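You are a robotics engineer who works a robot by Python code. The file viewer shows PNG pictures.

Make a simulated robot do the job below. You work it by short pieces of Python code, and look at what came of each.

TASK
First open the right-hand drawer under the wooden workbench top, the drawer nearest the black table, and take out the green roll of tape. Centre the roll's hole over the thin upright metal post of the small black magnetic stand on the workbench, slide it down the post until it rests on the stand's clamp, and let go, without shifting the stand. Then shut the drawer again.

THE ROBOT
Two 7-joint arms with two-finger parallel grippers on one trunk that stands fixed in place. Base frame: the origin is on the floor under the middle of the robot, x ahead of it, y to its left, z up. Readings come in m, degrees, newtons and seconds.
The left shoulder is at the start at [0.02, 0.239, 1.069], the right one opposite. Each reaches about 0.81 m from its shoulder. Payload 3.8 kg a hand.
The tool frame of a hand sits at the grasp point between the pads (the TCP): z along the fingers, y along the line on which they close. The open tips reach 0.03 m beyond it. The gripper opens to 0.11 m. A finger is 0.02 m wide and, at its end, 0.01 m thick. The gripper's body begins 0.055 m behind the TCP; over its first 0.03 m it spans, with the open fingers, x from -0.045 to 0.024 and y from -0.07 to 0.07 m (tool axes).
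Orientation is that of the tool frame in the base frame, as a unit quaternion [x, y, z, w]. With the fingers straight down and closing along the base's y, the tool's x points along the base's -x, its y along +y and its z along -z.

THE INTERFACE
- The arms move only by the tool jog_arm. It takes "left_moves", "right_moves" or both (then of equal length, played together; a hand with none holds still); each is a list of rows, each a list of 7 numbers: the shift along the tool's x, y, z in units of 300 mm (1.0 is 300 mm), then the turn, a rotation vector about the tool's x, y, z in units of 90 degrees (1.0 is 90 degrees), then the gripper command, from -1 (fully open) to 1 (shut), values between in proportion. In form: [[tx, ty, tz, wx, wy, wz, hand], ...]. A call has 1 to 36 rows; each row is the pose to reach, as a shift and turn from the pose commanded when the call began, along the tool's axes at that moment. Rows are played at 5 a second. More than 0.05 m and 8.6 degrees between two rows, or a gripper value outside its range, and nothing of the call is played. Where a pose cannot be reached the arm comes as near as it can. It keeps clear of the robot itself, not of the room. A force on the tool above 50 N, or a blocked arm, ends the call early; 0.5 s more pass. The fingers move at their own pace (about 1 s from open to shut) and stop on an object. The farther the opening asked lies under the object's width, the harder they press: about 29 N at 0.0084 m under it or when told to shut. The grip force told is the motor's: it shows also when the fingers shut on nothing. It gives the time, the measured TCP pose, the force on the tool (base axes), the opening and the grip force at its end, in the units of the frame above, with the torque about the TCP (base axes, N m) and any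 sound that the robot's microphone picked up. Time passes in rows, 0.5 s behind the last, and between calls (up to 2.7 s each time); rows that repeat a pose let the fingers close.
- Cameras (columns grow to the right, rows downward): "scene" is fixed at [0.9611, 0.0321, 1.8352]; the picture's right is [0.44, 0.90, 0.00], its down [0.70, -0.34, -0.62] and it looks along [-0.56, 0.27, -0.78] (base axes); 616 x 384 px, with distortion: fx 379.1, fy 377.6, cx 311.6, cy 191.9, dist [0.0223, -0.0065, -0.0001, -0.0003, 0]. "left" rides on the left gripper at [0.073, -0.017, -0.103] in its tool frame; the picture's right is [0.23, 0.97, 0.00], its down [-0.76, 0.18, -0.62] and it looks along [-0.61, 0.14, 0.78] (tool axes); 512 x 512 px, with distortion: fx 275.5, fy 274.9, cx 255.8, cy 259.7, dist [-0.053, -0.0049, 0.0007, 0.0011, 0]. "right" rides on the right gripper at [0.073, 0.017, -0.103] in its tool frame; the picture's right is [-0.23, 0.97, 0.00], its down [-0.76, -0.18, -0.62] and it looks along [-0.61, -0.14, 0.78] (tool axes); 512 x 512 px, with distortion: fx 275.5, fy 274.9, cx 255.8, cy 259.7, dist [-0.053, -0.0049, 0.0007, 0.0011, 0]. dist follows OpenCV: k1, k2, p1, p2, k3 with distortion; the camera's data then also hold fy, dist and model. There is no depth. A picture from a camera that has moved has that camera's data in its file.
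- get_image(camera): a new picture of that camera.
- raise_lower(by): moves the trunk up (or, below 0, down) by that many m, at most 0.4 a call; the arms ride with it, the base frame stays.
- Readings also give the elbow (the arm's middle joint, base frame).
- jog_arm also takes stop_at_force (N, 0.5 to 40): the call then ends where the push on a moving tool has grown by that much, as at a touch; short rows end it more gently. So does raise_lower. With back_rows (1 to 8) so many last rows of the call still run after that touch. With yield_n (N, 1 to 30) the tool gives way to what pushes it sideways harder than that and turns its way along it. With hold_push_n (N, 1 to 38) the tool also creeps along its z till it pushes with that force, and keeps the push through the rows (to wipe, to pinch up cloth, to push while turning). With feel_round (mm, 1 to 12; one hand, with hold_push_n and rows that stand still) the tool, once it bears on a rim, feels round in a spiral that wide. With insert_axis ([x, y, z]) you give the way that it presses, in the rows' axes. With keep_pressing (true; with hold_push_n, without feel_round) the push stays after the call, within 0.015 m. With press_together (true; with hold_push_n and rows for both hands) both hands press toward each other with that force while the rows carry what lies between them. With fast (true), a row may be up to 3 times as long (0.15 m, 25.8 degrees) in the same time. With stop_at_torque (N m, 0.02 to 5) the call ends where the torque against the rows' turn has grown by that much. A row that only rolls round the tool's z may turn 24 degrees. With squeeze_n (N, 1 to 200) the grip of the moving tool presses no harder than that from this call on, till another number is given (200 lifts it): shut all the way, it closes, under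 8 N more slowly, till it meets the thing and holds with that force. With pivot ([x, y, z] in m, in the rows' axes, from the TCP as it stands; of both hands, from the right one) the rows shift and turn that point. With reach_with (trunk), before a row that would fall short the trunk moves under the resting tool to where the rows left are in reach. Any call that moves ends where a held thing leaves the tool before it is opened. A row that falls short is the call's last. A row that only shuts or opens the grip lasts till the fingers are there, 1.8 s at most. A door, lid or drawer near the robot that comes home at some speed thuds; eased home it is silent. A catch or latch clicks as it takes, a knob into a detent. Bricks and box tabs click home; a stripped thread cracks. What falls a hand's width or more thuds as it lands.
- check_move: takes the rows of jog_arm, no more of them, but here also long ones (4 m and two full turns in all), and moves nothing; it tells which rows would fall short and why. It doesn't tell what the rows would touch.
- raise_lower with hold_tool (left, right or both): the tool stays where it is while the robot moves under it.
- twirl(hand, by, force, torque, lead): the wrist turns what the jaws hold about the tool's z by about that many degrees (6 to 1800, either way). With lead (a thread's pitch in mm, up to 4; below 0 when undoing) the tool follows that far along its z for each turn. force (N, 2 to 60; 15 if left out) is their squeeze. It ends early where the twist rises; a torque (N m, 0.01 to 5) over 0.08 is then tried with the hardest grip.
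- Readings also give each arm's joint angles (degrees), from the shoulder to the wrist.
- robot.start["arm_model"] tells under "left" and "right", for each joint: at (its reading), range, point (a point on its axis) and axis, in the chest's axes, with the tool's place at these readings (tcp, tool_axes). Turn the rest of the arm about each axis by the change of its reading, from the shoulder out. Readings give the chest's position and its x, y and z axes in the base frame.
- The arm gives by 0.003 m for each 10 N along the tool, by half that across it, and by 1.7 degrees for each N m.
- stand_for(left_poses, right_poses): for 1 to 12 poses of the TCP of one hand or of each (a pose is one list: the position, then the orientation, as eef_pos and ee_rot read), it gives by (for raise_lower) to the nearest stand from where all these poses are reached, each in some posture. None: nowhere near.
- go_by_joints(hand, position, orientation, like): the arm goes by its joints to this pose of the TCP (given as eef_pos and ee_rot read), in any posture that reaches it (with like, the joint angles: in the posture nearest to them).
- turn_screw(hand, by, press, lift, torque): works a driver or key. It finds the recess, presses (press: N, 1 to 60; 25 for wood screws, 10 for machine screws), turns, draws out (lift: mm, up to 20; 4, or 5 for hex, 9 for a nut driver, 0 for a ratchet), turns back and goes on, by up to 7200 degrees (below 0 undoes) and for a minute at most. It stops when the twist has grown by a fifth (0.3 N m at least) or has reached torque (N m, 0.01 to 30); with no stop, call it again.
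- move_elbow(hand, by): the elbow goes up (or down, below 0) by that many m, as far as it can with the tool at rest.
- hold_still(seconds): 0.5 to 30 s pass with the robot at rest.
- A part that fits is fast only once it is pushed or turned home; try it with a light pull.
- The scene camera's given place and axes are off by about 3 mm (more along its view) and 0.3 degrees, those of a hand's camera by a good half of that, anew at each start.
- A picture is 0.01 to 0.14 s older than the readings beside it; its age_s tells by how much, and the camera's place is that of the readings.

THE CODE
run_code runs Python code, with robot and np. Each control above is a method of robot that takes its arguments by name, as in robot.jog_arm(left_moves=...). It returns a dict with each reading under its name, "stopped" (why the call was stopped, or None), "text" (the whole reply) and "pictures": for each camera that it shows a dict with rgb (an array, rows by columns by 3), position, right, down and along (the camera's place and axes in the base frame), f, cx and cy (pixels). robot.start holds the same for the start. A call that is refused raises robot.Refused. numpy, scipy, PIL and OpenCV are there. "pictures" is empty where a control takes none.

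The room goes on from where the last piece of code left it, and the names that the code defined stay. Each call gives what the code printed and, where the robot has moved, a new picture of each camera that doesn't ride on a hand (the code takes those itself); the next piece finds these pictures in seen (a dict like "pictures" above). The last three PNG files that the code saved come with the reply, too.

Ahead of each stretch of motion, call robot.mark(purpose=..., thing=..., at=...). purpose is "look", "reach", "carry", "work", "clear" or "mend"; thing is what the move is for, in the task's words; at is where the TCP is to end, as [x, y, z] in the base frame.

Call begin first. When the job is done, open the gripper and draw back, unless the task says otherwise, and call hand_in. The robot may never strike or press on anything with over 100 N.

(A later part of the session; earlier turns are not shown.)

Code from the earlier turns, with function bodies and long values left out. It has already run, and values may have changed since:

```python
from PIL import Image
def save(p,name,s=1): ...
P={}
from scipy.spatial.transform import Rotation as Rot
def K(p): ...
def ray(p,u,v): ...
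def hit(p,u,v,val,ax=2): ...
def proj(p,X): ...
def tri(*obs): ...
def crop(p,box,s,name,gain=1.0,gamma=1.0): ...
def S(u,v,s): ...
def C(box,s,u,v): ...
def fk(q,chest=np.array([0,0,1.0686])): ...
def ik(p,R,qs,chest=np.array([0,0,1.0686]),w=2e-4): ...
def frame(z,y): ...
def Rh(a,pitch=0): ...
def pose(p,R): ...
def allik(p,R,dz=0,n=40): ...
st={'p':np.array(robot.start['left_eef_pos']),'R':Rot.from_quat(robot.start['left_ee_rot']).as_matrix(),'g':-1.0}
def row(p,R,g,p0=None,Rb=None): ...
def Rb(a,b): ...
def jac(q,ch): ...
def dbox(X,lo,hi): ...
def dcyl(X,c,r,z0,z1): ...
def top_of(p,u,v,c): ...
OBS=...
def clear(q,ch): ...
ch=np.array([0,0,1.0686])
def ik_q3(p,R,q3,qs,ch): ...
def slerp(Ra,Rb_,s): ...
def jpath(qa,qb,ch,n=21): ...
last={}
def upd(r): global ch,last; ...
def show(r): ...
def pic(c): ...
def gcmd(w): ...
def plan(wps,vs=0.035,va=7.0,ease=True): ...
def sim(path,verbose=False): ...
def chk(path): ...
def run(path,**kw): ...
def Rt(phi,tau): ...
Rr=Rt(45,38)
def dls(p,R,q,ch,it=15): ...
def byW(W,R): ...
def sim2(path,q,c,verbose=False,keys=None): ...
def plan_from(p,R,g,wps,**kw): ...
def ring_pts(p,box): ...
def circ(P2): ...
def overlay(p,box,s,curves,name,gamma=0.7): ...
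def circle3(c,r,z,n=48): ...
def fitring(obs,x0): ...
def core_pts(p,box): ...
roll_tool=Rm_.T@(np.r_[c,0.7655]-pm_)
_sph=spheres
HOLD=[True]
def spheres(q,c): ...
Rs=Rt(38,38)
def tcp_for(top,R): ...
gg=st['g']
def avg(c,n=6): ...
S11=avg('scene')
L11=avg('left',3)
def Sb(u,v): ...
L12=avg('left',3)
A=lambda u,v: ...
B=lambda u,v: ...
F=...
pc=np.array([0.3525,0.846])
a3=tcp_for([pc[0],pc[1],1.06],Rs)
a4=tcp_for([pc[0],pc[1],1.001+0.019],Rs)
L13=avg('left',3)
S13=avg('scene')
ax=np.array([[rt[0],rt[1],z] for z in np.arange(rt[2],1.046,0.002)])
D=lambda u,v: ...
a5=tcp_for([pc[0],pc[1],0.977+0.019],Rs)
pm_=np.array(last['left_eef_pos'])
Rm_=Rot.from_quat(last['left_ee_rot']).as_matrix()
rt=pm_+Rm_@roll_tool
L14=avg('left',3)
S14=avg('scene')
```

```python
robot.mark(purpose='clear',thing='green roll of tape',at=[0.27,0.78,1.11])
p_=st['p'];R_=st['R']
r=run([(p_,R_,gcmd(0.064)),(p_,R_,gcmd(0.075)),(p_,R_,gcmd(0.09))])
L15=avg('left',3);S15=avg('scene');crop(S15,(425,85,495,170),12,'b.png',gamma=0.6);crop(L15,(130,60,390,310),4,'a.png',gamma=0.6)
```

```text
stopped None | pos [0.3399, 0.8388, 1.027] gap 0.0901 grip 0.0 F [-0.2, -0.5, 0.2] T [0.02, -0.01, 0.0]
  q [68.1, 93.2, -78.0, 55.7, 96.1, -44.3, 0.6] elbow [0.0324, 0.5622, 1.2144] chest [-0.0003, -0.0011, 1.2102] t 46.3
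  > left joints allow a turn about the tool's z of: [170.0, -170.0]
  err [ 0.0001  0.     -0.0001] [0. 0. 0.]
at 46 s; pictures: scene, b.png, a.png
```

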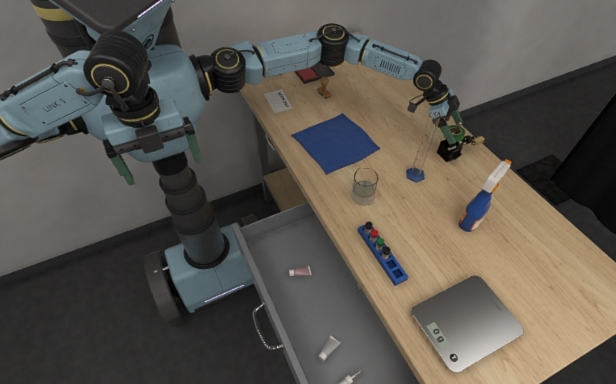

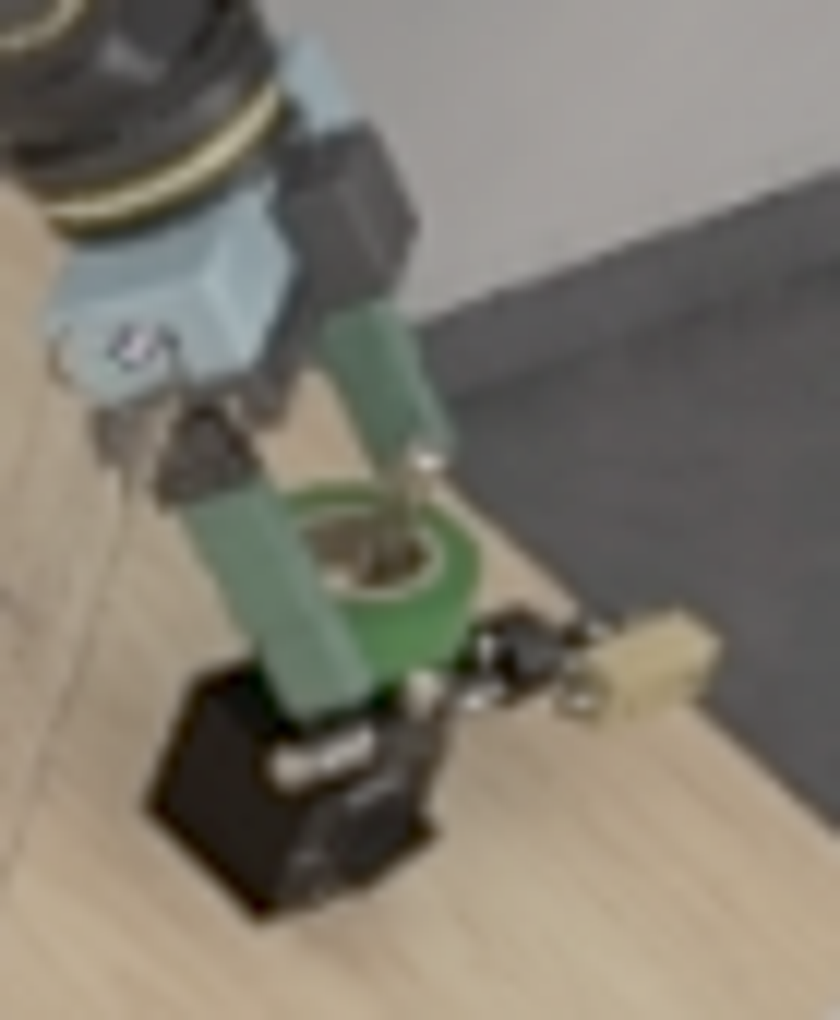

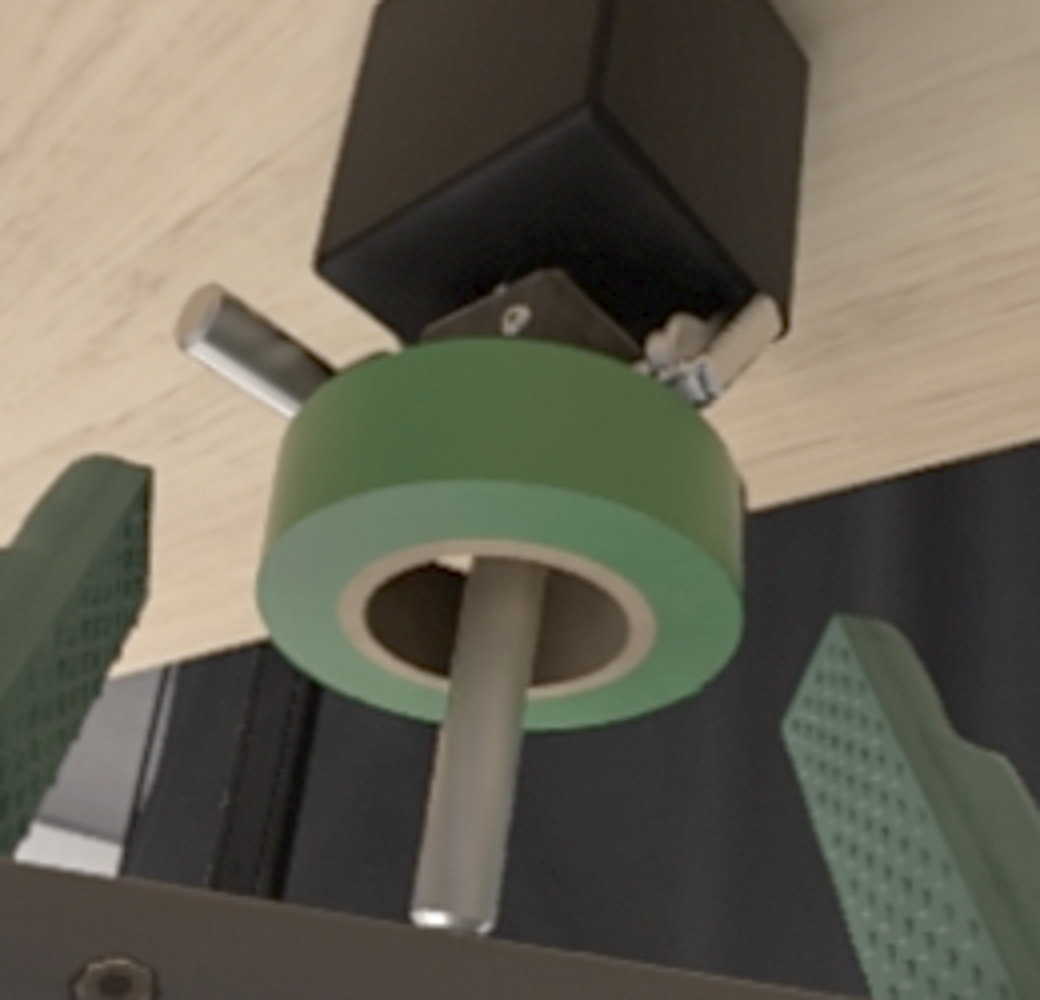

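```python
HOLD[0]=False
def boxpts(lo,hi,n=5):
    g=np.stack(np.meshgrid(*[np.linspace(a,b,n) for a,b in zip(lo,hi)]),-1).reshape(-1,3);return g
BODY=np.vstack([boxpts([-0.026,-0.065,-0.075],[0.026,0.065,-0.055],7),boxpts([-0.032,-0.07,-0.12],[0.032,0.07,-0.075],7),boxpts([-0.048,-0.024,-0.105],[-0.024,0.024,-0.055],7),boxpts([0.055,-0.037,-0.125],[0.095,0.003,-0.085],3)])
FING=np.vstack([boxpts([-0.011,-0.01,0.005],[0.011,0.01,0.03],2),boxpts([-0.013,-0.02,-0.055],[0.013,0.02,0.003],3)])
def tcp_push(x,yf,z,R):
    W=FING@R.T;k=np.argmax(W[:,1]);return np.array([x,yf,z])-W[k],FING[k]
res=[]
for phi in [45,55,65]:
 for tau in [55,62,70]:
  for roll in [0,-25,-50]:
   R=Rt(phi,tau)@Rot.from_rotvec([0,0,np.radians(roll)]).as_matrix()
   for z in [0.775,0.79]:
    p,k=tcp_push(0.47,0.399,z,R);X=p+BODY@R.T
    cb=OBS['bench'](X).min();cf=0.399-X[:,1].max()
    p0_,_=tcp_push(0.47,0.085,z,R);W=p0_-0.19*R[:,2]
    if cb>0.008 and cf>0.008: print(phi,tau,roll,z,'bench',round(cb,3),'front',round(cf,3),k,'wrist',W.round(3),'reach',np.linalg.norm(W-[0.02,0.239,1.21]).round(3),R[:,1].round(2))
```

```text
45 70 0 0.775 bench 0.011 front 0.014 [-0.011  0.01   0.03 ] wrist [ 0.328 -0.071  0.84 ] reach 0.573 [-0.71  0.71 -0.  ]
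45 70 -25 0.775 bench 0.011 front 0.019 [-0.011  0.01   0.03 ] wrist [ 0.332 -0.072  0.845] reach 0.572 [-0.74  0.54 -0.4 ]
55 70 0 0.775 bench 0.017 front 0.03 [-0.011  0.01   0.03 ] wrist [ 0.357 -0.093  0.84 ] reach 0.601 [-0.82  0.57 -0.  ]
55 70 -25 0.775 bench 0.013 front 0.036 [-0.011  0.01   0.03 ] wrist [ 0.362 -0.094  0.845] reach 0.601 [-0.83  0.4  -0.4 ]
65 70 0 0.775 bench 0.02 front 0.044 [-0.011  0.01   0.03 ] wrist [ 0.39 -0.11  0.84] reach 0.629 [-0.91  0.42 -0.  ]
65 70 -25 0.775 bench 0.015 front 0.052 [-0.011  0.01   0.03 ] wrist [ 0.394 -0.11   0.845] reach 0.629 [-0.88  0.25 -0.4 ]
65 70 -50 0.775 bench 0.009 front 0.053 [-0.011  0.01   0.03 ] wrist [ 0.396 -0.108  0.851] reach 0.626 [-0.69  0.03 -0.72]
at 46 s; pictures: none, as the robot has not moved
```

```python
def dfront_at(yf): return lambda X:dbox(X,[0.285,yf,0.742],[0.885,yf+0.02,0.856])
def dside_at(yf): return lambda X:dbox(X,[0.275,yf,0.742],[0.30,0.42,0.845])
def handle_at(yf): return lambda X:dbox(X,[0.511,yf-0.041,0.792],[0.655,yf,0.806])
def setdrawer(yf): OBS['dfront']=dfront_at(yf);OBS['dside']=dside_at(yf);OBS['handle']=handle_at(yf)
def armclear(q,c):
    X,r=_sph(q,c);X=X[:31];r=r[:31];p,R,_=fk(q,c);Bp=p+BODY@R.T
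    return {k:(round(float((f(X)-r).min()),3),round(float(f(Bp).min()),3)) for k,f in OBS.items() if k in('bench','glass','dfront','dside','handle')}
g9=gcmd(0.09);gc=1.0
def build(xc,zc,Rp0,Rp1):
    ps_,_=tcp_push(xc,0.096-0.02,zc,Rp0)
    out1=plan([(st['p']-0.085*st['R'][:,2],Rs,g9),([0.245,0.70,1.135],Rs,g9),([0.30,0.53,1.14],Rr,gcmd(0.06)),([0.40,0.28,1.08],slerp(Rr,Rp0,0.4),gcmd(0.02)),(ps_+[-0.005,0.012,0.15],Rp0,gc),(ps_+[0,-0.01,0.07],Rp0,gc),(ps_,Rp0,gc)],vs=0.036)
    push=[]
    for s in np.linspace(0,1,12):
        R=slerp(Rp0,Rp1,min(1,s/0.8));yf=0.096+s*0.303
        push.append((tcp_push(xc,yf,zc,R)[0],R,gc,yf))
    return out1,push
setdrawer(0.096)
for xc,zc,Rp0,Rp1 in [(0.47,0.782,Rt(55,52),Rt(55,73)),(0.47,0.782,Rt(48,60),Rt(48,74))]:
    setdrawer(0.096)
    back,push=build(xc,zc,Rp0,Rp1);print(len(back))
    q=sim2(back,np.array(last['left_joint angles']),ch)
    for p,R,g,yf in push:
        setdrawer(yf);q,e=dls(p,R,q,ch);print(round(yf,3),q.round(0),round(e,4),fk(q,ch)[2][3].round(2),armclear(q,ch))
setdrawer(0.096)
```

```text
33
end q [  68.  -10. -122.   62.   47.  -97.  144.] err 0.0 elbow [0.305 0.159 1.078] {'bench': 0.111, 'under': 0.111, 'glass': 0.097, 'cyl': 0.049, 'spray': 0.173, 'rhand': 0.069, 'dfront': 0.003, 'dside': 0.091, 'handle': 0.013}
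0.096 [  69.   -6. -122.   66.   47.  -97.  145.] 0.0 [0.31 0.18 1.08] {'bench': (0.181, 0.265), 'glass': (0.229, 0.378), 'dfront': (0.057, 0.016), 'dside': (0.102, 0.079), 'handle': (0.084, 0.062)}
0.124 [  70.   -3. -124.   70.   46.  -98.  147.] 0.0 [0.31 0.2  1.08] {'bench': (0.171, 0.24), 'glass': (0.212, 0.353), 'dfront': (0.059, 0.018), 'dside': (0.101, 0.079), 'handle': (0.084, 0.063)}
0.151 [  70.   -0. -126.   73.   44.  -99.  149.] 0.0 [0.32 0.21 1.08] {'bench': (0.161, 0.215), 'glass': (0.196, 0.328), 'dfront': (0.062, 0.02), 'dside': (0.101, 0.079), 'handle': (0.085, 0.064)}
0.179 [  71.    3. -128.   76.   42.  -99.  150.] 0.0 [0.32 0.23 1.09] {'bench': (0.153, 0.19), 'glass': (0.18, 0.304), 'dfront': (0.064, 0.022), 'dside': (0.1, 0.079), 'handle': (0.086, 0.064)}
0.206 [  71.    5. -130.   78.   41. -100.  152.] 0.0 [0.32 0.25 1.09] {'bench': (0.146, 0.164), 'glass': (0.166, 0.279), 'dfront': (0.066, 0.024), 'dside': (0.1, 0.079), 'handle': (0.087, 0.065)}
0.234 [  71.    8. -132.   80.   39. -100.  153.] 0.0 [0.32 0.26 1.09] {'bench': (0.139, 0.14), 'glass': (0.153, 0.255), 'dfront': (0.068, 0.026), 'dside': (0.101, 0.079), 'handle': (0.087, 0.066)}
0.261 [  71.   10. -134.   81.   37. -100.  155.] 0.0 [0.32 0.28 1.09] {'bench': (0.123, 0.115), 'glass': (0.141, 0.231), 'dfront': (0.069, 0.027), 'dside': (0.101, 0.079), 'handle': (0.088, 0.066)}
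0.289 [  71.   13. -137.   81.   35. -100.  156.] 0.0 [0.32 0.29 1.09] {'bench': (0.108, 0.091), 'glass': (0.13, 0.207), 'dfront': (0.071, 0.029), 'dside': (0.102, 0.079), 'handle': (0.089, 0.067)}
0.316 [  71.   15. -139.   81.   33.  -99.  157.] 0.0 [0.31 0.3  1.09] {'bench': (0.091, 0.069), 'glass': (0.12, 0.185), 'dfront': (0.072, 0.03), 'dside': (0.103, 0.079), 'handle': (0.09, 0.068)}
0.344 [  71.   17. -141.   81.   31.  -99.  158.] 0.0 [0.31 0.32 1.09] {'bench': (0.074, 0.051), 'glass': (0.11, 0.162), 'dfront': (0.073, 0.031), 'dside': (0.105, 0.079), 'handle': (0.091, 0.069)}
0.371 [  72.   20. -143.   83.   29.  -97.  159.] 0.0 [0.31 0.33 1.09] {'bench': (0.054, 0.029), 'glass': (0.1, 0.139), 'dfront': (0.073, 0.031), 'dside': (0.109, 0.079), 'handle': (0.091, 0.069)}
0.399 [  73.   23. -144.   83.   27.  -94.  159.] 0.0 [0.3  0.35 1.1 ] {'bench': (0.035, 0.015), 'glass': (0.093, 0.117), 'dfront': (0.073, 0.031), 'dside': (0.109, 0.079), 'handle': (0.091, 0.069)}
33
end q [  67.  -12. -129.   63.   43.  -98.  145.] err 0.0001 elbow [0.299 0.149 1.073] {'bench': 0.111, 'under': 0.111, 'glass': 0.097, 'cyl': 0.049, 'spray': 0.173, 'rhand': 0.08, 'dfront': -0.002, 'dside': 0.08, 'handle': 0.018}
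0.096 [  69.   -9. -129.   68.   42.  -99.  147.] 0.0 [0.31 0.17 1.08] {'bench': (0.187, 0.262), 'glass': (0.24, 0.376), 'dfront': (0.056, 0.012), 'dside': (0.083, 0.066), 'handle': (0.093, 0.071)}
0.124 [  69.   -5. -131.   72.   41.  -99.  149.] 0.0 [0.31 0.19 1.08] {'bench': (0.175, 0.236), 'glass': (0.221, 0.35), 'dfront': (0.057, 0.013), 'dside': (0.083, 0.066), 'handle': (0.093, 0.071)}
0.151 [  70.   -2. -133.   75.   40. -100.  151.] 0.0 [0.32 0.2  1.08] {'bench': (0.165, 0.21), 'glass': (0.204, 0.324), 'dfront': (0.058, 0.015), 'dside': (0.084, 0.066), 'handle': (0.094, 0.072)}
0.179 [  71.    1. -134.   78.   38. -100.  153.] 0.0 [0.32 0.22 1.09] {'bench': (0.157, 0.184), 'glass': (0.188, 0.299), 'dfront': (0.059, 0.016), 'dside': (0.085, 0.066), 'handle': (0.094, 0.072)}
0.206 [  72.    4. -136.   81.   36. -100.  154.] 0.0 [0.32 0.24 1.09] {'bench': (0.15, 0.158), 'glass': (0.173, 0.274), 'dfront': (0.06, 0.017), 'dside': (0.086, 0.066), 'handle': (0.095, 0.073)}
0.234 [  72.    7. -139.   82.   35. -100.  156.] 0.0 [0.32 0.26 1.09] {'bench': (0.137, 0.133), 'glass': (0.158, 0.249), 'dfront': (0.061, 0.018), 'dside': (0.087, 0.066), 'handle': (0.096, 0.074)}
0.261 [  72.    9. -141.   84.   33.  -99.  157.] 0.0 [0.32 0.27 1.09] {'bench': (0.121, 0.108), 'glass': (0.145, 0.224), 'dfront': (0.062, 0.018), 'dside': (0.088, 0.066), 'handle': (0.096, 0.074)}
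0.289 [  73.   12. -143.   85.   31.  -99.  159.] 0.0 [0.32 0.29 1.09] {'bench': (0.104, 0.084), 'glass': (0.133, 0.2), 'dfront': (0.063, 0.019), 'dside': (0.09, 0.066), 'handle': (0.097, 0.075)}
0.316 [  73.   14. -145.   85.   29.  -98.  160.] 0.0 [0.32 0.3  1.09] {'bench': (0.086, 0.062), 'glass': (0.122, 0.176), 'dfront': (0.063, 0.02), 'dside': (0.092, 0.066), 'handle': (0.097, 0.075)}
0.344 [  73.   18. -146.   86.   26.  -98.  161.] 0.0 [0.31 0.32 1.09] {'bench': (0.065, 0.043), 'glass': (0.11, 0.154), 'dfront': (0.064, 0.021), 'dside': (0.093, 0.066), 'handle': (0.098, 0.076)}
0.371 [  73.   22. -146.   86.   22.  -96.  160.] 0.0 [0.3  0.34 1.1 ] {'bench': (0.044, 0.026), 'glass': (0.096, 0.131), 'dfront': (0.064, 0.021), 'dside': (0.093, 0.066), 'handle': (0.098, 0.076)}
0.399 [  73.   26. -146.   87.   19.  -94.  160.] 0.0 [0.3  0.36 1.1 ] {'bench': (0.022, 0.014), 'glass': (0.086, 0.11), 'dfront': (0.064, 0.021), 'dside': (0.093, 0.066), 'handle': (0.098, 0.076)}
at 46 s; pictures: none, as the robot has not moved
```

```python
rz=lambda d:Rot.from_rotvec([0,0,np.radians(d)]).as_matrix()
xc,zc=0.475,0.780
Rp0=Rt(57,56)@rz(-12);Rp1=Rt(68,74)@rz(-12)
setdrawer(0.096)
ps_,_=tcp_push(xc,0.096-0.018,zc,Rp0);print(ps_)
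back=plan([(st['p']-0.085*st['R'][:,2],Rs,g9),([0.24,0.70,1.135],Rs,g9),([0.29,0.53,1.14],Rr,gcmd(0.06)),([0.39,0.28,1.07],slerp(Rr,Rp0,0.45),gcmd(0.02)),(ps_+[-0.005,0.015,0.14],Rp0,gc),(ps_+[0,-0.008,0.065],Rp0,gc),(ps_,Rp0,gc)],vs=0.036)
q=sim2(back,np.array(last['left_joint angles']),ch);print(len(back))
print('finger/body to drawer front',min(OBS['dfront'](p+FING@R.T).min() for p,R,g in back),min(OBS['dfront'](p+BODY@R.T).min() for p,R,g in back),'handle',min(OBS['handle'](p+np.vstack([BODY,FING])@R.T).min() for p,R,g in back))
def push_pose(yf):
    R=slerp(Rp0,Rp1,float(np.clip((yf-0.096)/0.24,0,1)));return (tcp_push(xc,yf,zc,R)[0],R,gc)
for yf in np.linspace(0.096,0.399,7):
    p,R,_=push_pose(yf);setdrawer(yf);q,e=dls(p,R,q,ch);print(round(yf,3),q.round(0),round(e,4),fk(q,ch)[2][3].round(2),armclear(q,ch))
for q3 in [-130,-120]:
    qq,e=ik_q3(p,R,q3,q,ch);print(qq.round(0),armclear(qq,ch))
setdrawer(0.096)
chk(back);chk(back[::2]+[back[-1]]+[push_pose(y) for y in np.linspace(0.096,0.40,10)])
```

```text
[0.4689 0.0465 0.7896]
end q [  66.  -13. -124.   54.   48.  -97.  155.] err 0.0044 elbow [0.295 0.14  1.072] {'bench': 0.111, 'under': 0.111, 'glass': 0.094, 'cyl': 0.049, 'spray': 0.173, 'rhand': 0.085, 'dfront': 0.006, 'dside': 0.093, 'handle': 0.002}
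33
finger/body to drawer front 0.017999999999999988 0.044582375439852905 handle 0.018326703370353803
0.096 [  68.  -10. -125.   59.   48.  -98.  157.] 0.0 [0.3  0.16 1.08] {'bench': (0.192, 0.277), 'glass': (0.249, 0.391), 'dfront': (0.063, 0.027), 'dside': (0.103, 0.084), 'handle': (0.077, 0.058)}
0.147 [  68.   -5. -127.   64.   47. -100.  160.] 0.0 [0.31 0.19 1.08] {'bench': (0.171, 0.234), 'glass': (0.219, 0.348), 'dfront': (0.069, 0.033), 'dside': (0.106, 0.088), 'handle': (0.076, 0.057)}
0.197 [  69.    0. -129.   67.   45. -101.  162.] 0.0 [0.31 0.22 1.08] {'bench': (0.153, 0.191), 'glass': (0.191, 0.306), 'dfront': (0.075, 0.039), 'dside': (0.11, 0.092), 'handle': (0.075, 0.056)}
0.248 [  69.    5. -132.   68.   44. -101.  164.] 0.0 [0.31 0.24 1.08] {'bench': (0.139, 0.148), 'glass': (0.167, 0.265), 'dfront': (0.08, 0.044), 'dside': (0.115, 0.096), 'handle': (0.074, 0.055)}
0.298 [  69.    9. -134.   68.   43. -101.  166.] 0.0 [0.31 0.27 1.07] {'bench': (0.116, 0.104), 'glass': (0.145, 0.225), 'dfront': (0.084, 0.05), 'dside': (0.121, 0.101), 'handle': (0.074, 0.055)}
0.349 [  69.   13. -136.   68.   41. -100.  167.] 0.0 [0.31 0.29 1.07] {'bench': (0.086, 0.061), 'glass': (0.124, 0.183), 'dfront': (0.087, 0.054), 'dside': (0.129, 0.105), 'handle': (0.073, 0.054)}
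0.399 [  70.   19. -139.   70.   39.  -96.  167.] 0.0 [0.31 0.32 1.08] {'bench': (0.047, 0.024), 'glass': (0.103, 0.138), 'dfront': (0.087, 0.054), 'dside': (0.137, 0.105), 'handle': (0.073, 0.054)}
[  66.   22. -130.   70.   31.  -99.  163.] {'bench': (0.044, 0.024), 'glass': (0.088, 0.138), 'dfront': (0.087, 0.054), 'dside': (0.127, 0.105), 'handle': (0.073, 0.054)}
[  62.   25. -120.   70.   22. -101.  158.] {'bench': (0.033, 0.024), 'glass': (0.078, 0.138), 'dfront': (0.087, 0.054), 'dside': (0.114, 0.105), 'handle': (0.073, 0.054)}
every row is in reach
every row is in reach
at 46 s; pictures: scene
```

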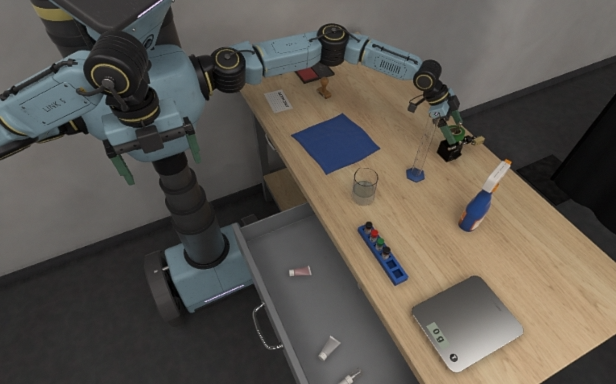

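```python
xc,zc=0.472,0.780
Rp0=Rt(55,55)@rz(4);Rp1=Rt(66,75)@rz(4)
ps_,_=tcp_push(xc,0.096-0.018,zc,Rp0);print(ps_)
back=plan([(st['p']-0.085*st['R'][:,2],Rs,g9),([0.24,0.70,1.135],Rs,g9),([0.29,0.53,1.135],Rs,gcmd(0.06)),([0.39,0.28,1.05],Rt(38,42),gcmd(0.02)),(ps_+[-0.005,0.015,0.14],slerp(Rt(38,42),Rp0,0.6),gc),(ps_+[0,-0.008,0.065],slerp(Rt(38,42),Rp0,0.85),gc),(ps_,Rp0,gc)],vs=0.036)
q=sim2(back,np.array(last['left_joint angles']),ch,True);print(len(back))
print('finger/body to drawer front',min(OBS['dfront'](p+FING@R.T).min() for p,R,g in back),min(OBS['dfront'](p+BODY@R.T).min() for p,R,g in back),'handle',min(OBS['handle'](p+np.vstack([BODY,FING])@R.T).min() for p,R,g in back))
for yf in np.linspace(0.096,0.399,4):
    p,R,_=push_pose(yf);setdrawer(yf);q,e=dls(p,R,q,ch);print(round(yf,3),q.round(0),round(e,4),fk(q,ch)[2][3].round(2),armclear(q,ch))
setdrawer(0.096)
chk(back)
```

```text
[0.4616 0.0471 0.7876]
[0.334 0.836 1.039] [ 69.  95. -77.  58.  95. -46.   2.] 0.0 [0.02 0.56 1.22] {'cyl': 0.049}
[0.321 0.827 1.063] [ 70.  99. -75.  64.  92. -49.   4.] 0.0 [0.   0.56 1.23] {'cyl': 0.052}
[0.303 0.811 1.089] [ 70. 104. -73.  72.  90. -52.   8.] 0.0 [-0.03  0.56  1.24] {'cyl': 0.051}
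[0.285 0.791 1.106] [ 71. 110. -72.  80.  89. -54.  12.] 0.0 [-0.05  0.55  1.25] {'cyl': 0.052}
[0.263 0.762 1.121] [ 71. 116. -71.  90.  88. -55.  16.] 0.0 [-0.09  0.54  1.26] {'cyl': 0.06}
[0.246 0.729 1.132] [ 71. 122. -70. 100.  87. -56.  22.] 0.0 [-0.11  0.53  1.27] {'cyl': 0.067}
[0.24  0.696 1.135] [ 71. 125. -70. 108.  85. -56.  27.] 0.0 [-0.13  0.52  1.27] {'cyl': 0.075}
[0.244 0.663 1.135] [ 70. 127. -68. 115.  82. -57.  34.] 0.0 [-0.14  0.51  1.28] {}
[0.254 0.629 1.135] [ 69. 126. -66. 121.  79. -59.  42.] 0.0 [-0.13  0.51  1.28] {}
[0.266 0.594 1.135] [ 68. 125. -64. 127.  76. -62.  50.] 0.0 [-0.13  0.52  1.28] {}
[0.279 0.559 1.135] [ 67. 121. -60. 131.  74. -67.  58.] 0.0 [-0.11  0.53  1.28] {}
[0.292 0.525 1.135] [ 66. 117. -57. 136.  72. -72.  65.] 0.0 [-0.09  0.54  1.28] {}
[0.303 0.493 1.132] [ 64. 112. -54. 139.  69. -77.  72.] 0.0 [-0.06  0.55  1.27] {}
[0.316 0.461 1.125] [ 62. 105. -51. 142.  66. -84.  79.] 0.0 [-0.02  0.56  1.25] {}
[0.329 0.429 1.115] [ 61.  95. -49. 143.  62. -92.  85.] 0.0043 [0.02 0.56 1.23] {}
[0.343 0.397 1.103] [  60.   85.  -49.  143.   57. -100.   89.] 0.0086 [0.07 0.56 1.2 ] {}
[0.356 0.366 1.09 ] [  60.   76.  -52.  143.   52. -107.   93.] 0.0077 [0.12 0.54 1.18] {'glass': 0.079}
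[0.369 0.335 1.075] [  60.   67.  -55.  143.   47. -113.   97.] 0.0018 [0.16 0.53 1.15] {}
[0.381 0.304 1.061] [  70.   62.  -70.  141.   45. -114.  104.] 0.0001 [0.19 0.51 1.16] {}
[0.392 0.273 1.047] [  78.   55.  -82.  138.   45. -113.  111.] 0.0 [0.22 0.49 1.17] {}
[0.403 0.24  1.034] [  84.   47.  -92.  134.   47. -113.  120.] 0.0001 [0.26 0.45 1.19] {}
[0.415 0.206 1.02 ] [  87.   38.  -97.  128.   48. -113.  126.] 0.0 [0.29 0.41 1.19] {}
[0.426 0.171 1.005] [  87.   30. -101.  122.   49. -114.  130.] 0.0 [0.31 0.37 1.19] {}
[0.436 0.137 0.989] [  86.   22. -102.  115.   49. -114.  132.] 0.0 [0.33 0.33 1.18] {}
[0.445 0.107 0.971] [  84.   16. -103.  107.   48. -114.  133.] 0.0 [0.34 0.3  1.17] {}
[0.452 0.081 0.951] [  81.   10. -104.  100.   47. -113.  134.] 0.0 [0.34 0.27 1.15] {'dfront': 0.072}
[0.456 0.063 0.929] [  79.    5. -106.   93.   45. -112.  134.] 0.0 [0.34 0.24 1.14] {'dfront': 0.05}
[0.46  0.049 0.899] [  76.    1. -108.   85.   44. -111.  135.] 0.0 [0.33 0.21 1.12] {'dfront': 0.021, 'handle': 0.07}
[0.462 0.04  0.862] [  71.   -4. -111.   76.   42. -108.  136.] 0.0 [0.32 0.19 1.1 ] {'dfront': 0.006, 'handle': 0.039}
[0.462 0.04  0.827] [  67.   -7. -113.   68.   40. -105.  136.] 0.0 [0.31 0.17 1.08] {'dfront': 0.006, 'handle': 0.017}
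[0.462 0.044 0.8  ] [  64.   -8. -115.   62.   38. -102.  136.] 0.0 [0.3  0.16 1.06] {'dfront': 0.002, 'handle': 0.013}
[0.462 0.047 0.788] [  63.   -9. -116.   59.   38. -101.  136.] 0.0 [0.29 0.16 1.05] {'dfront': -0.001, 'handle': 0.015}
end q [  63.   -9. -116.   59.   38. -101.  136.] err 0.0086 elbow [0.293 0.161 1.055] {'bench': 0.111, 'under': 0.111, 'glass': 0.079, 'cyl': 0.049, 'spray': 0.173, 'rhand': 0.102, 'dfront': -0.001, 'dside': 0.089, 'handle': 0.013}
32
finger/body to drawer front 0.017999999999999988 0.035333016296045495 handle 0.02302669361150198
0.096 [  64.   -6. -116.   63.   37. -101.  137.] 0.0 [0.3  0.18 1.06] {'bench': (0.163, 0.267), 'glass': (0.225, 0.38), 'dfront': (0.06, 0.017), 'dside': (0.089, 0.079), 'handle': (0.083, 0.061)}
0.197 [  64.    5. -121.   70.   34. -105.  142.] 0.0 [0.3  0.24 1.06] {'bench': (0.124, 0.181), 'glass': (0.168, 0.296), 'dfront': (0.072, 0.031), 'dside': (0.091, 0.089), 'handle': (0.081, 0.059)}
0.298 [  64.   13. -125.   70.   31. -105.  146.] 0.0 [0.3  0.29 1.05] {'bench': (0.095, 0.098), 'glass': (0.124, 0.214), 'dfront': (0.082, 0.044), 'dside': (0.101, 0.098), 'handle': (0.08, 0.058)}
0.399 [  65.   23. -129.   72.   27. -100.  147.] 0.0 [0.29 0.34 1.06] {'bench': (0.038, 0.023), 'glass': (0.083, 0.131), 'dfront': (0.085, 0.049), 'dside': (0.118, 0.102), 'handle': (0.079, 0.058)}
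left hand would fall short: row 16, 17 (row 16: joint 4 at its end (1 is at the shoulder); short by 0.025 m and 1.0 degrees; another posture of the arm reaches the last pose; with reach_with the robot looks for a place from which the rows are in reach)
at 46 s; pictures: scene
```

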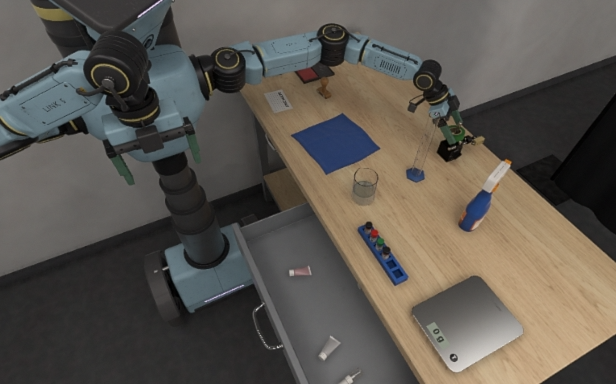

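```python
Rp0=Rt(56,55)@rz(0);Rp1=Rt(67,75)@rz(0)
ps_,_=tcp_push(xc,0.096-0.018,zc,Rp0)
back=plan([(st['p']-0.085*st['R'][:,2],Rs,g9),([0.245,0.70,1.135],Rs,g9),([0.31,0.53,1.135],Rs,gcmd(0.06)),([0.445,0.29,1.05],Rt(38,40),gcmd(0.02)),(ps_+[-0.002,0.015,0.14],slerp(Rt(38,40),Rp0,0.6),gc),(ps_+[0,-0.008,0.065],slerp(Rt(38,40),Rp0,0.85),gc),(ps_,Rp0,gc)],vs=0.035)
q=sim2(back,np.array(last['left_joint angles']),ch);print(len(back))
c1=min(OBS['dfront'](p+np.vstack([BODY,FING])@R.T).min() for p,R,g in back);c2=min(OBS['handle'](p+np.vstack([BODY,FING])@R.T).min() for p,R,g in back)
c3=min(OBS['cyl'](p+np.vstack([BODY,FING])@R.T).min() for p,R,g in back);c4=min(OBS['glass'](p+np.vstack([BODY,FING])@R.T).min() for p,R,g in back)
t=robot.check_move(left_moves=[row(*x) for x in back])['text'];print(c1,c2,c3,c4,t)
if 'every row' in t and min(c1,c2)>0.014 and min(c3,c4)>0.04:
    robot.mark(purpose='clear',thing='green roll of tape',at=back[3][0].tolist())
    r=run(back[:4])
    L16=avg('left',2);crop(L16,(130,60,390,310),4,'a.png',gamma=0.6)
    if r['stopped'] is None:
        robot.mark(purpose='reach',thing='right-hand drawer',at=ps_.tolist())
        r=run(back[4:])
        L17=pic('left');save(L17,'left.png',2);S17=avg('scene');crop(S17,(425,85,495,170),12,'b.png',gamma=0.6)
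```

```text
end q [  61.   -9. -112.   57.   35. -102.  139.] err 0.0001 elbow [0.289 0.161 1.048] {'bench': 0.111, 'under': 0.111, 'glass': 0.074, 'cyl': 0.049, 'spray': 0.173, 'rhand': 0.102, 'dfront': 0.001, 'dside': 0.093, 'handle': 0.01}
33
0.017999999999999988 0.022287797141477717 0.04888537547892556 0.0823122085345121 every row is in reach
stopped None | pos [0.2875, 0.7944, 1.1047] gap 0.0901 grip 0.1 F [-0.7, -0.2, -0.3] T [0.03, 0.0, 0.0]
  q [69.3, 109.3, -71.0, 79.2, 89.9, -53.4, 11.1] elbow [-0.0505, 0.5509, 1.2467] chest [-0.0001, -0.0011, 1.2102] t 47.6
  > left joints allow a turn about the tool's z of: [180.0, -160.0]
  err [0.0005 0.0021 0.    ] [-0.08  0.11 -0.25]
stopped None | pos [0.4604, 0.0477, 0.7888] gap 0.0 grip 22.5 F [-0.1, -0.5, -0.2] T [-0.02, -0.04, 0.01]
  q [63.8, -10.3, -117.8, 57.7, 41.0, -100.5, 141.3] elbow [0.2943, 0.1549, 1.06] chest [-0.0003, -0.0012, 1.2102] t 53.8
  > left joints allow a turn about the tool's z of: [320.0, -70.0]
  err [-0.0026  0.0009  0.0006] [ 0.16  0.33 -0.02]
at 54 s; pictures: scene, a.png, left.png, b.png
```

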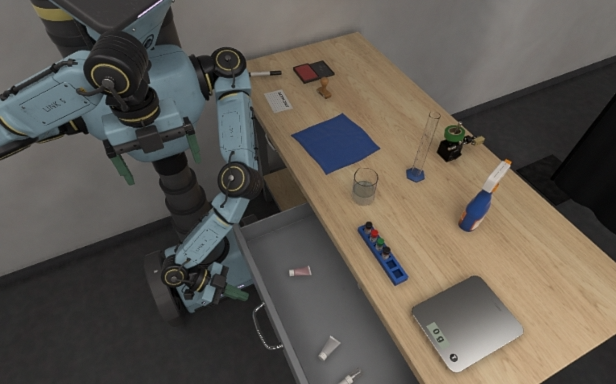

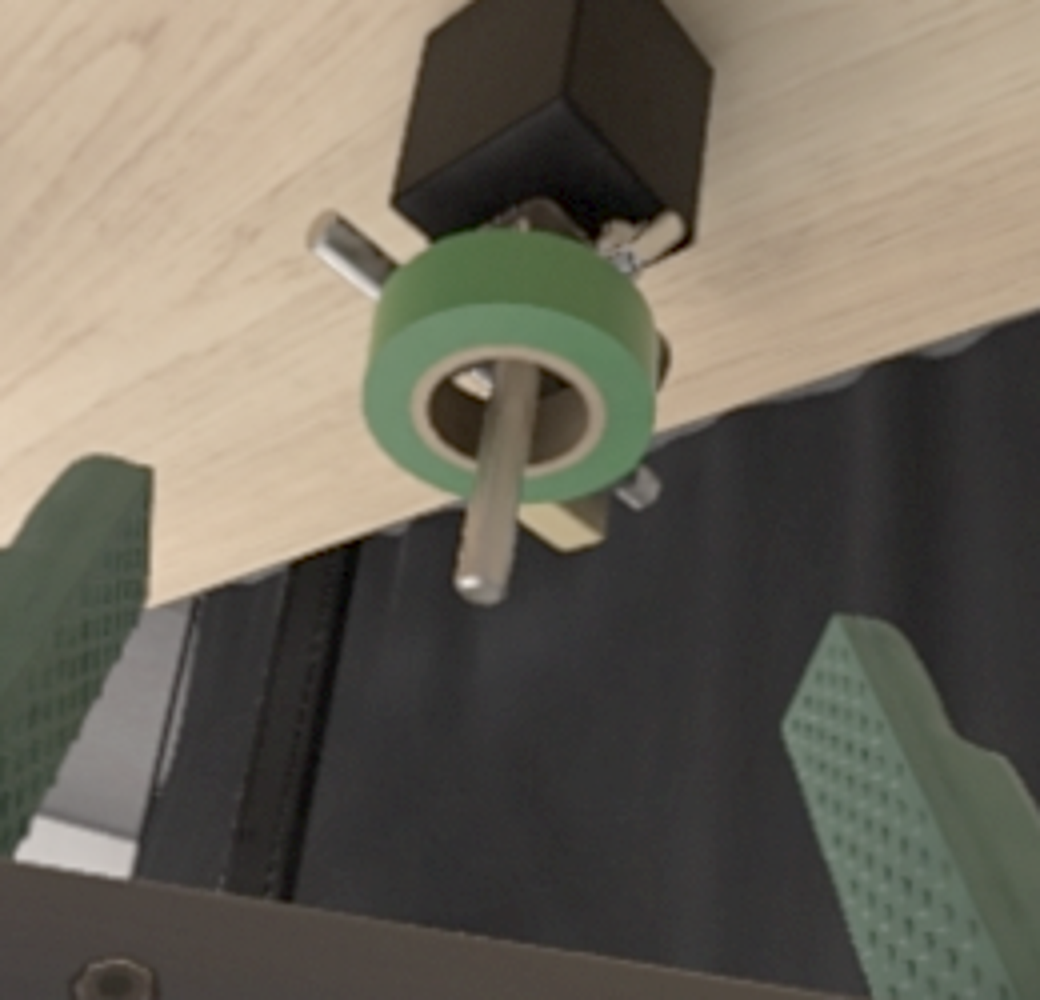

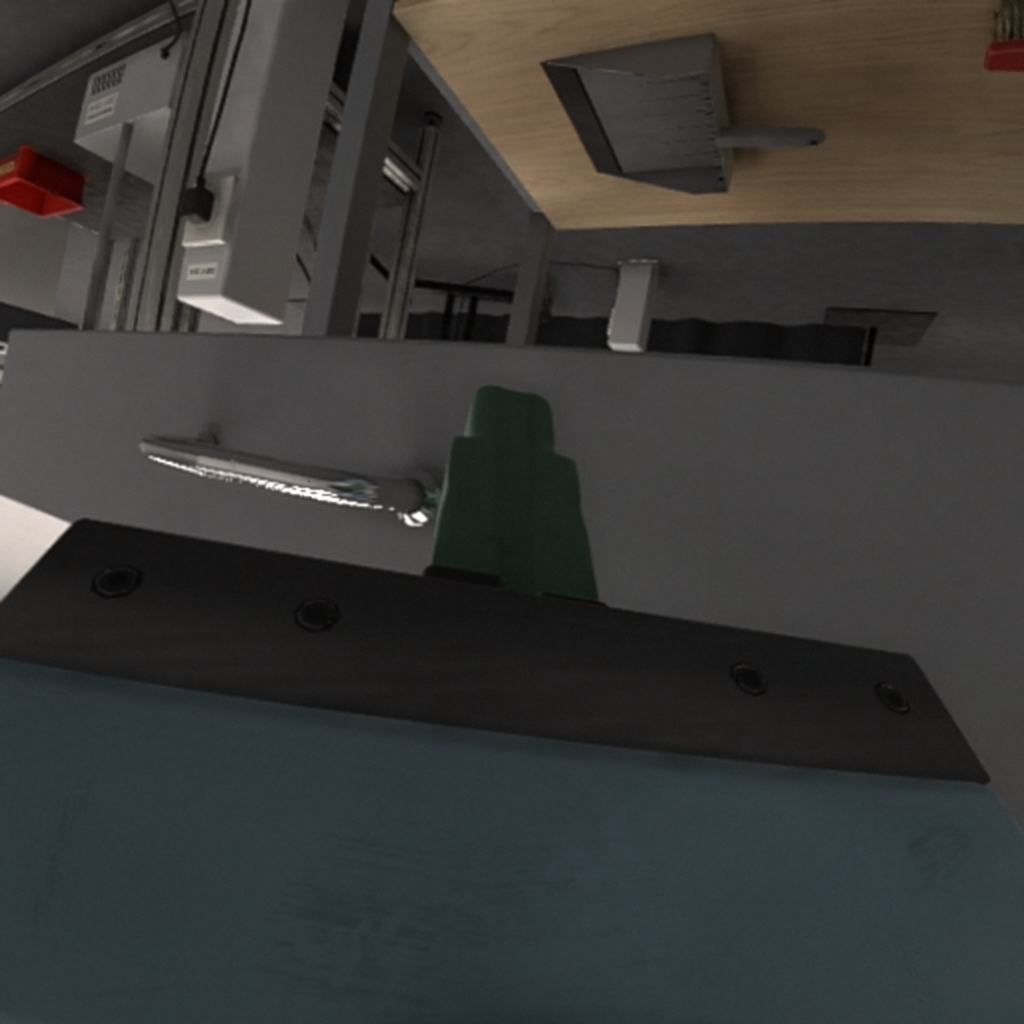

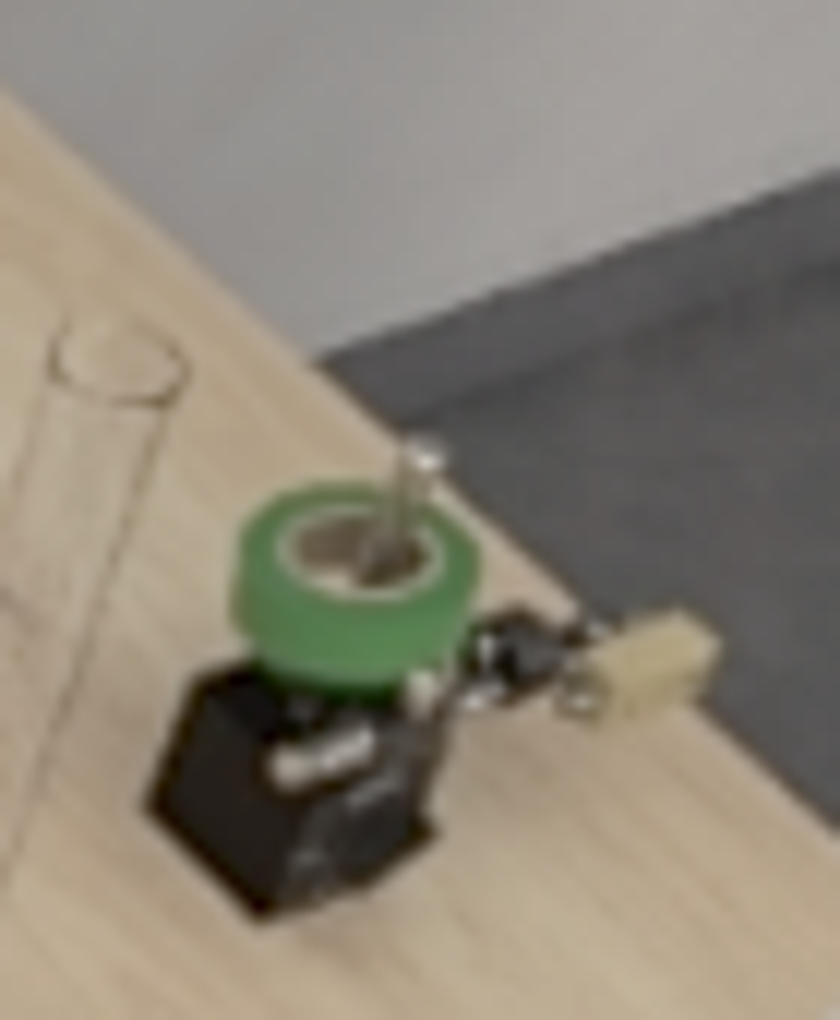

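```python
steps=[0.006,0.006,0.005,0.005,0.007,0.010,0.013]+[0.015]*14+[0.013,0.011,0.008,0.006]
ys=0.078+np.cumsum(steps);print(ys[-1],len(ys))
path=[push_pose(y) for y in ys]
q=np.array(last['left_joint angles'])
for y in list(ys[::3])+[0.399]:
    p,R,_=push_pose(y);q,e=dls(p,R,q,ch)
setdrawer(0.399);print(q.round(0),armclear(q,ch));chk(path)
robot.mark(purpose='work',thing='right-hand drawer',at=push_pose(0.399)[0].tolist())
r=run(path)
L18=pic('left');save(L18,'left.png',2);R18=pic('right');save(R18,'right.png',2)
```

```text
0.37800000000000017 25
[  66.   22. -132.   71.   31.  -99.  153.] {'bench': (0.042, 0.023), 'glass': (0.089, 0.135), 'dfront': (0.086, 0.051), 'dside': (0.123, 0.102), 'handle': (0.078, 0.057)}
every row is in reach
stopped None | pos [0.4666, 0.3422, 0.7772] gap 0.0 grip 22.5 F [-3.5, -3.4, -0.3] T [0.01, 0.0, 0.07]
  q [62.8, 21.9, -124.1, 70.9, 25.4, -103.4, 148.8] elbow [0.2851, 0.3377, 1.0544] chest [-0.0006, -0.0014, 1.2105] t 59.2
  > left joints allow a turn about the tool's z of: [330.0, -70.0]
  err [-0.0022 -0.0026  0.0001] [-0.17  0.38 -0.09]
at 59 s; pictures: scene, left.png, right.png
```

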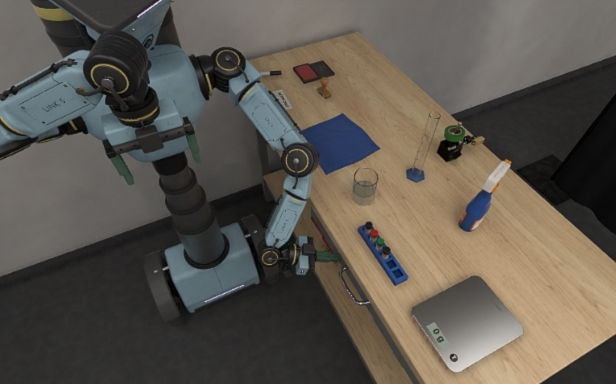

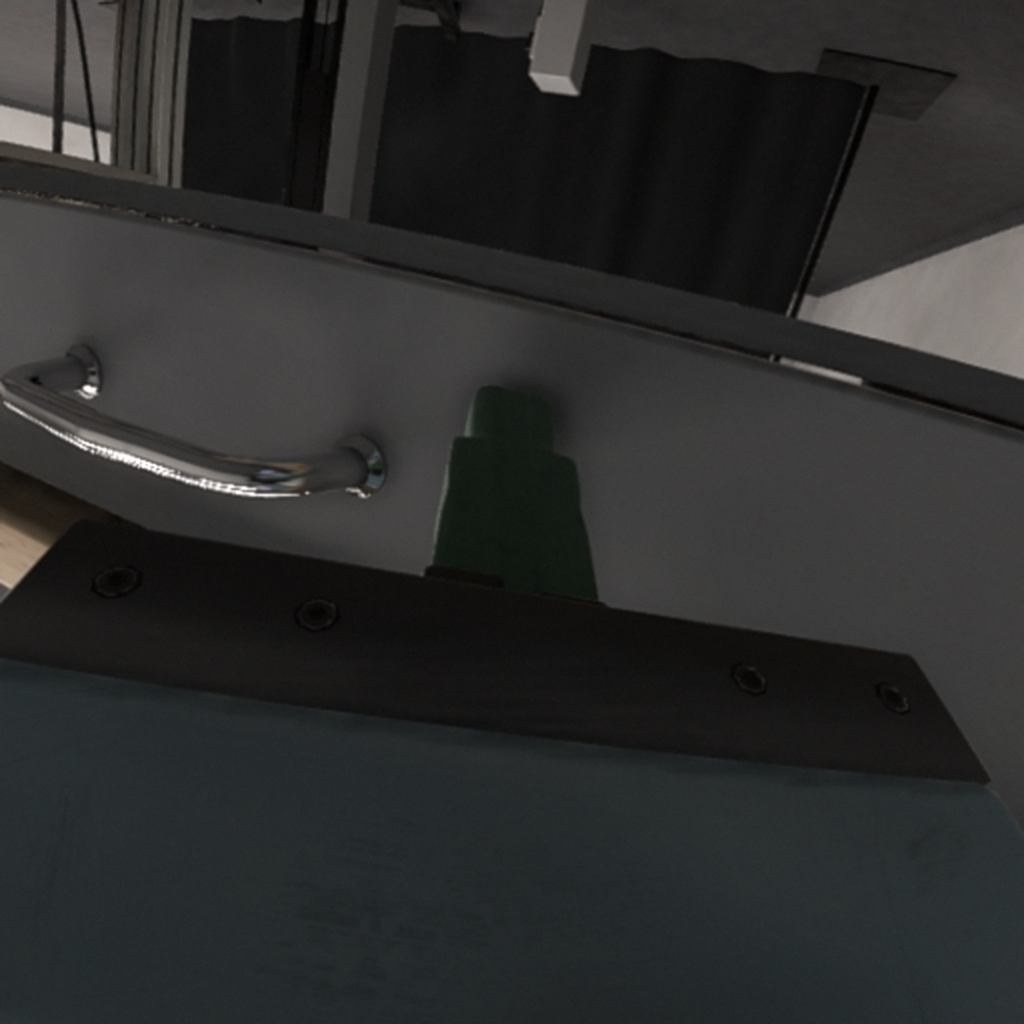

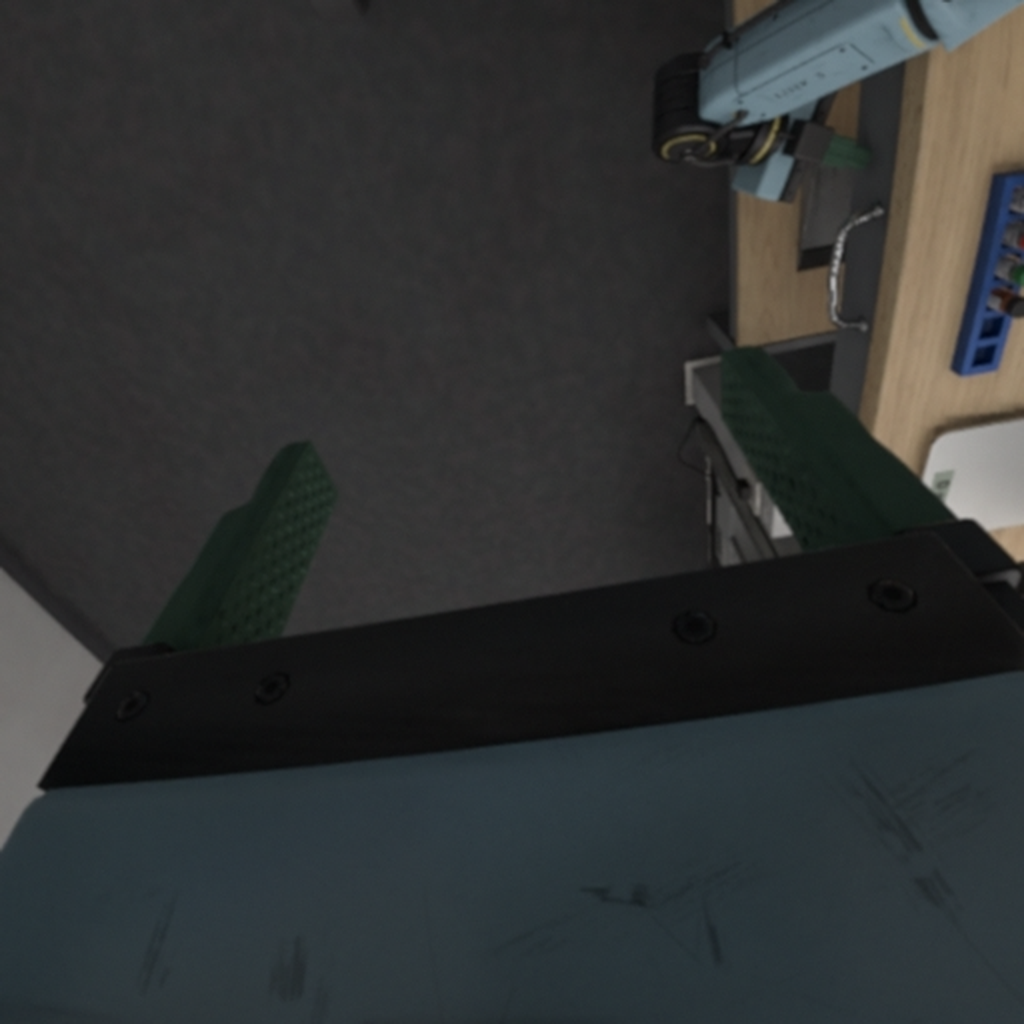

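```python
path=[push_pose(y) for y in 0.378+np.cumsum([0.004]*4+[0.003]*2+[0.002]*7)]
r=run(path,stop_at_force=8)
pm_=np.array(last['left_eef_pos']);Rm_=Rot.from_quat(last['left_ee_rot']).as_matrix()
print('tip y',(pm_+FING@Rm_.T)[:,1].max())
L19=pic('left');save(L19,'left.png',2);S19=avg('scene')
im=np.hstack([P['scene']['rgb'][250:320,330:390],S19['rgb'][250:320,330:390]])
Image.fromarray(im).resize((1200,700),Image.BICUBIC).save('a.png')
```

```text
stopped stopped in row 13 (left hand): the force on the tool changed by as much as was asked; the commanded pose now lies on the row's line, as far along as the tool got | pos [0.4667, 0.3744, 0.7777] gap 0.0 grip 22.1 F [-0.3, -1.0, 0.5] T [0.07, -0.02, -0.05]
  q [61.7, 26.7, -121.4, 72.1, 20.9, -101.4, 146.9] elbow [0.2761, 0.3612, 1.0534] chest [-0.0003, -0.0013, 1.2104] t 62.5
  > left joints allow a turn about the tool's z of: [330.0, -70.0]
  > heard: click
  > stopped in row 13 (left hand): the force on the tool changed by as much as was asked; the commanded pose now lies on the row's line, as far along as the tool got
tip y 0.40759317165142517
at 62 s; pictures: scene, left.png, a.png
```

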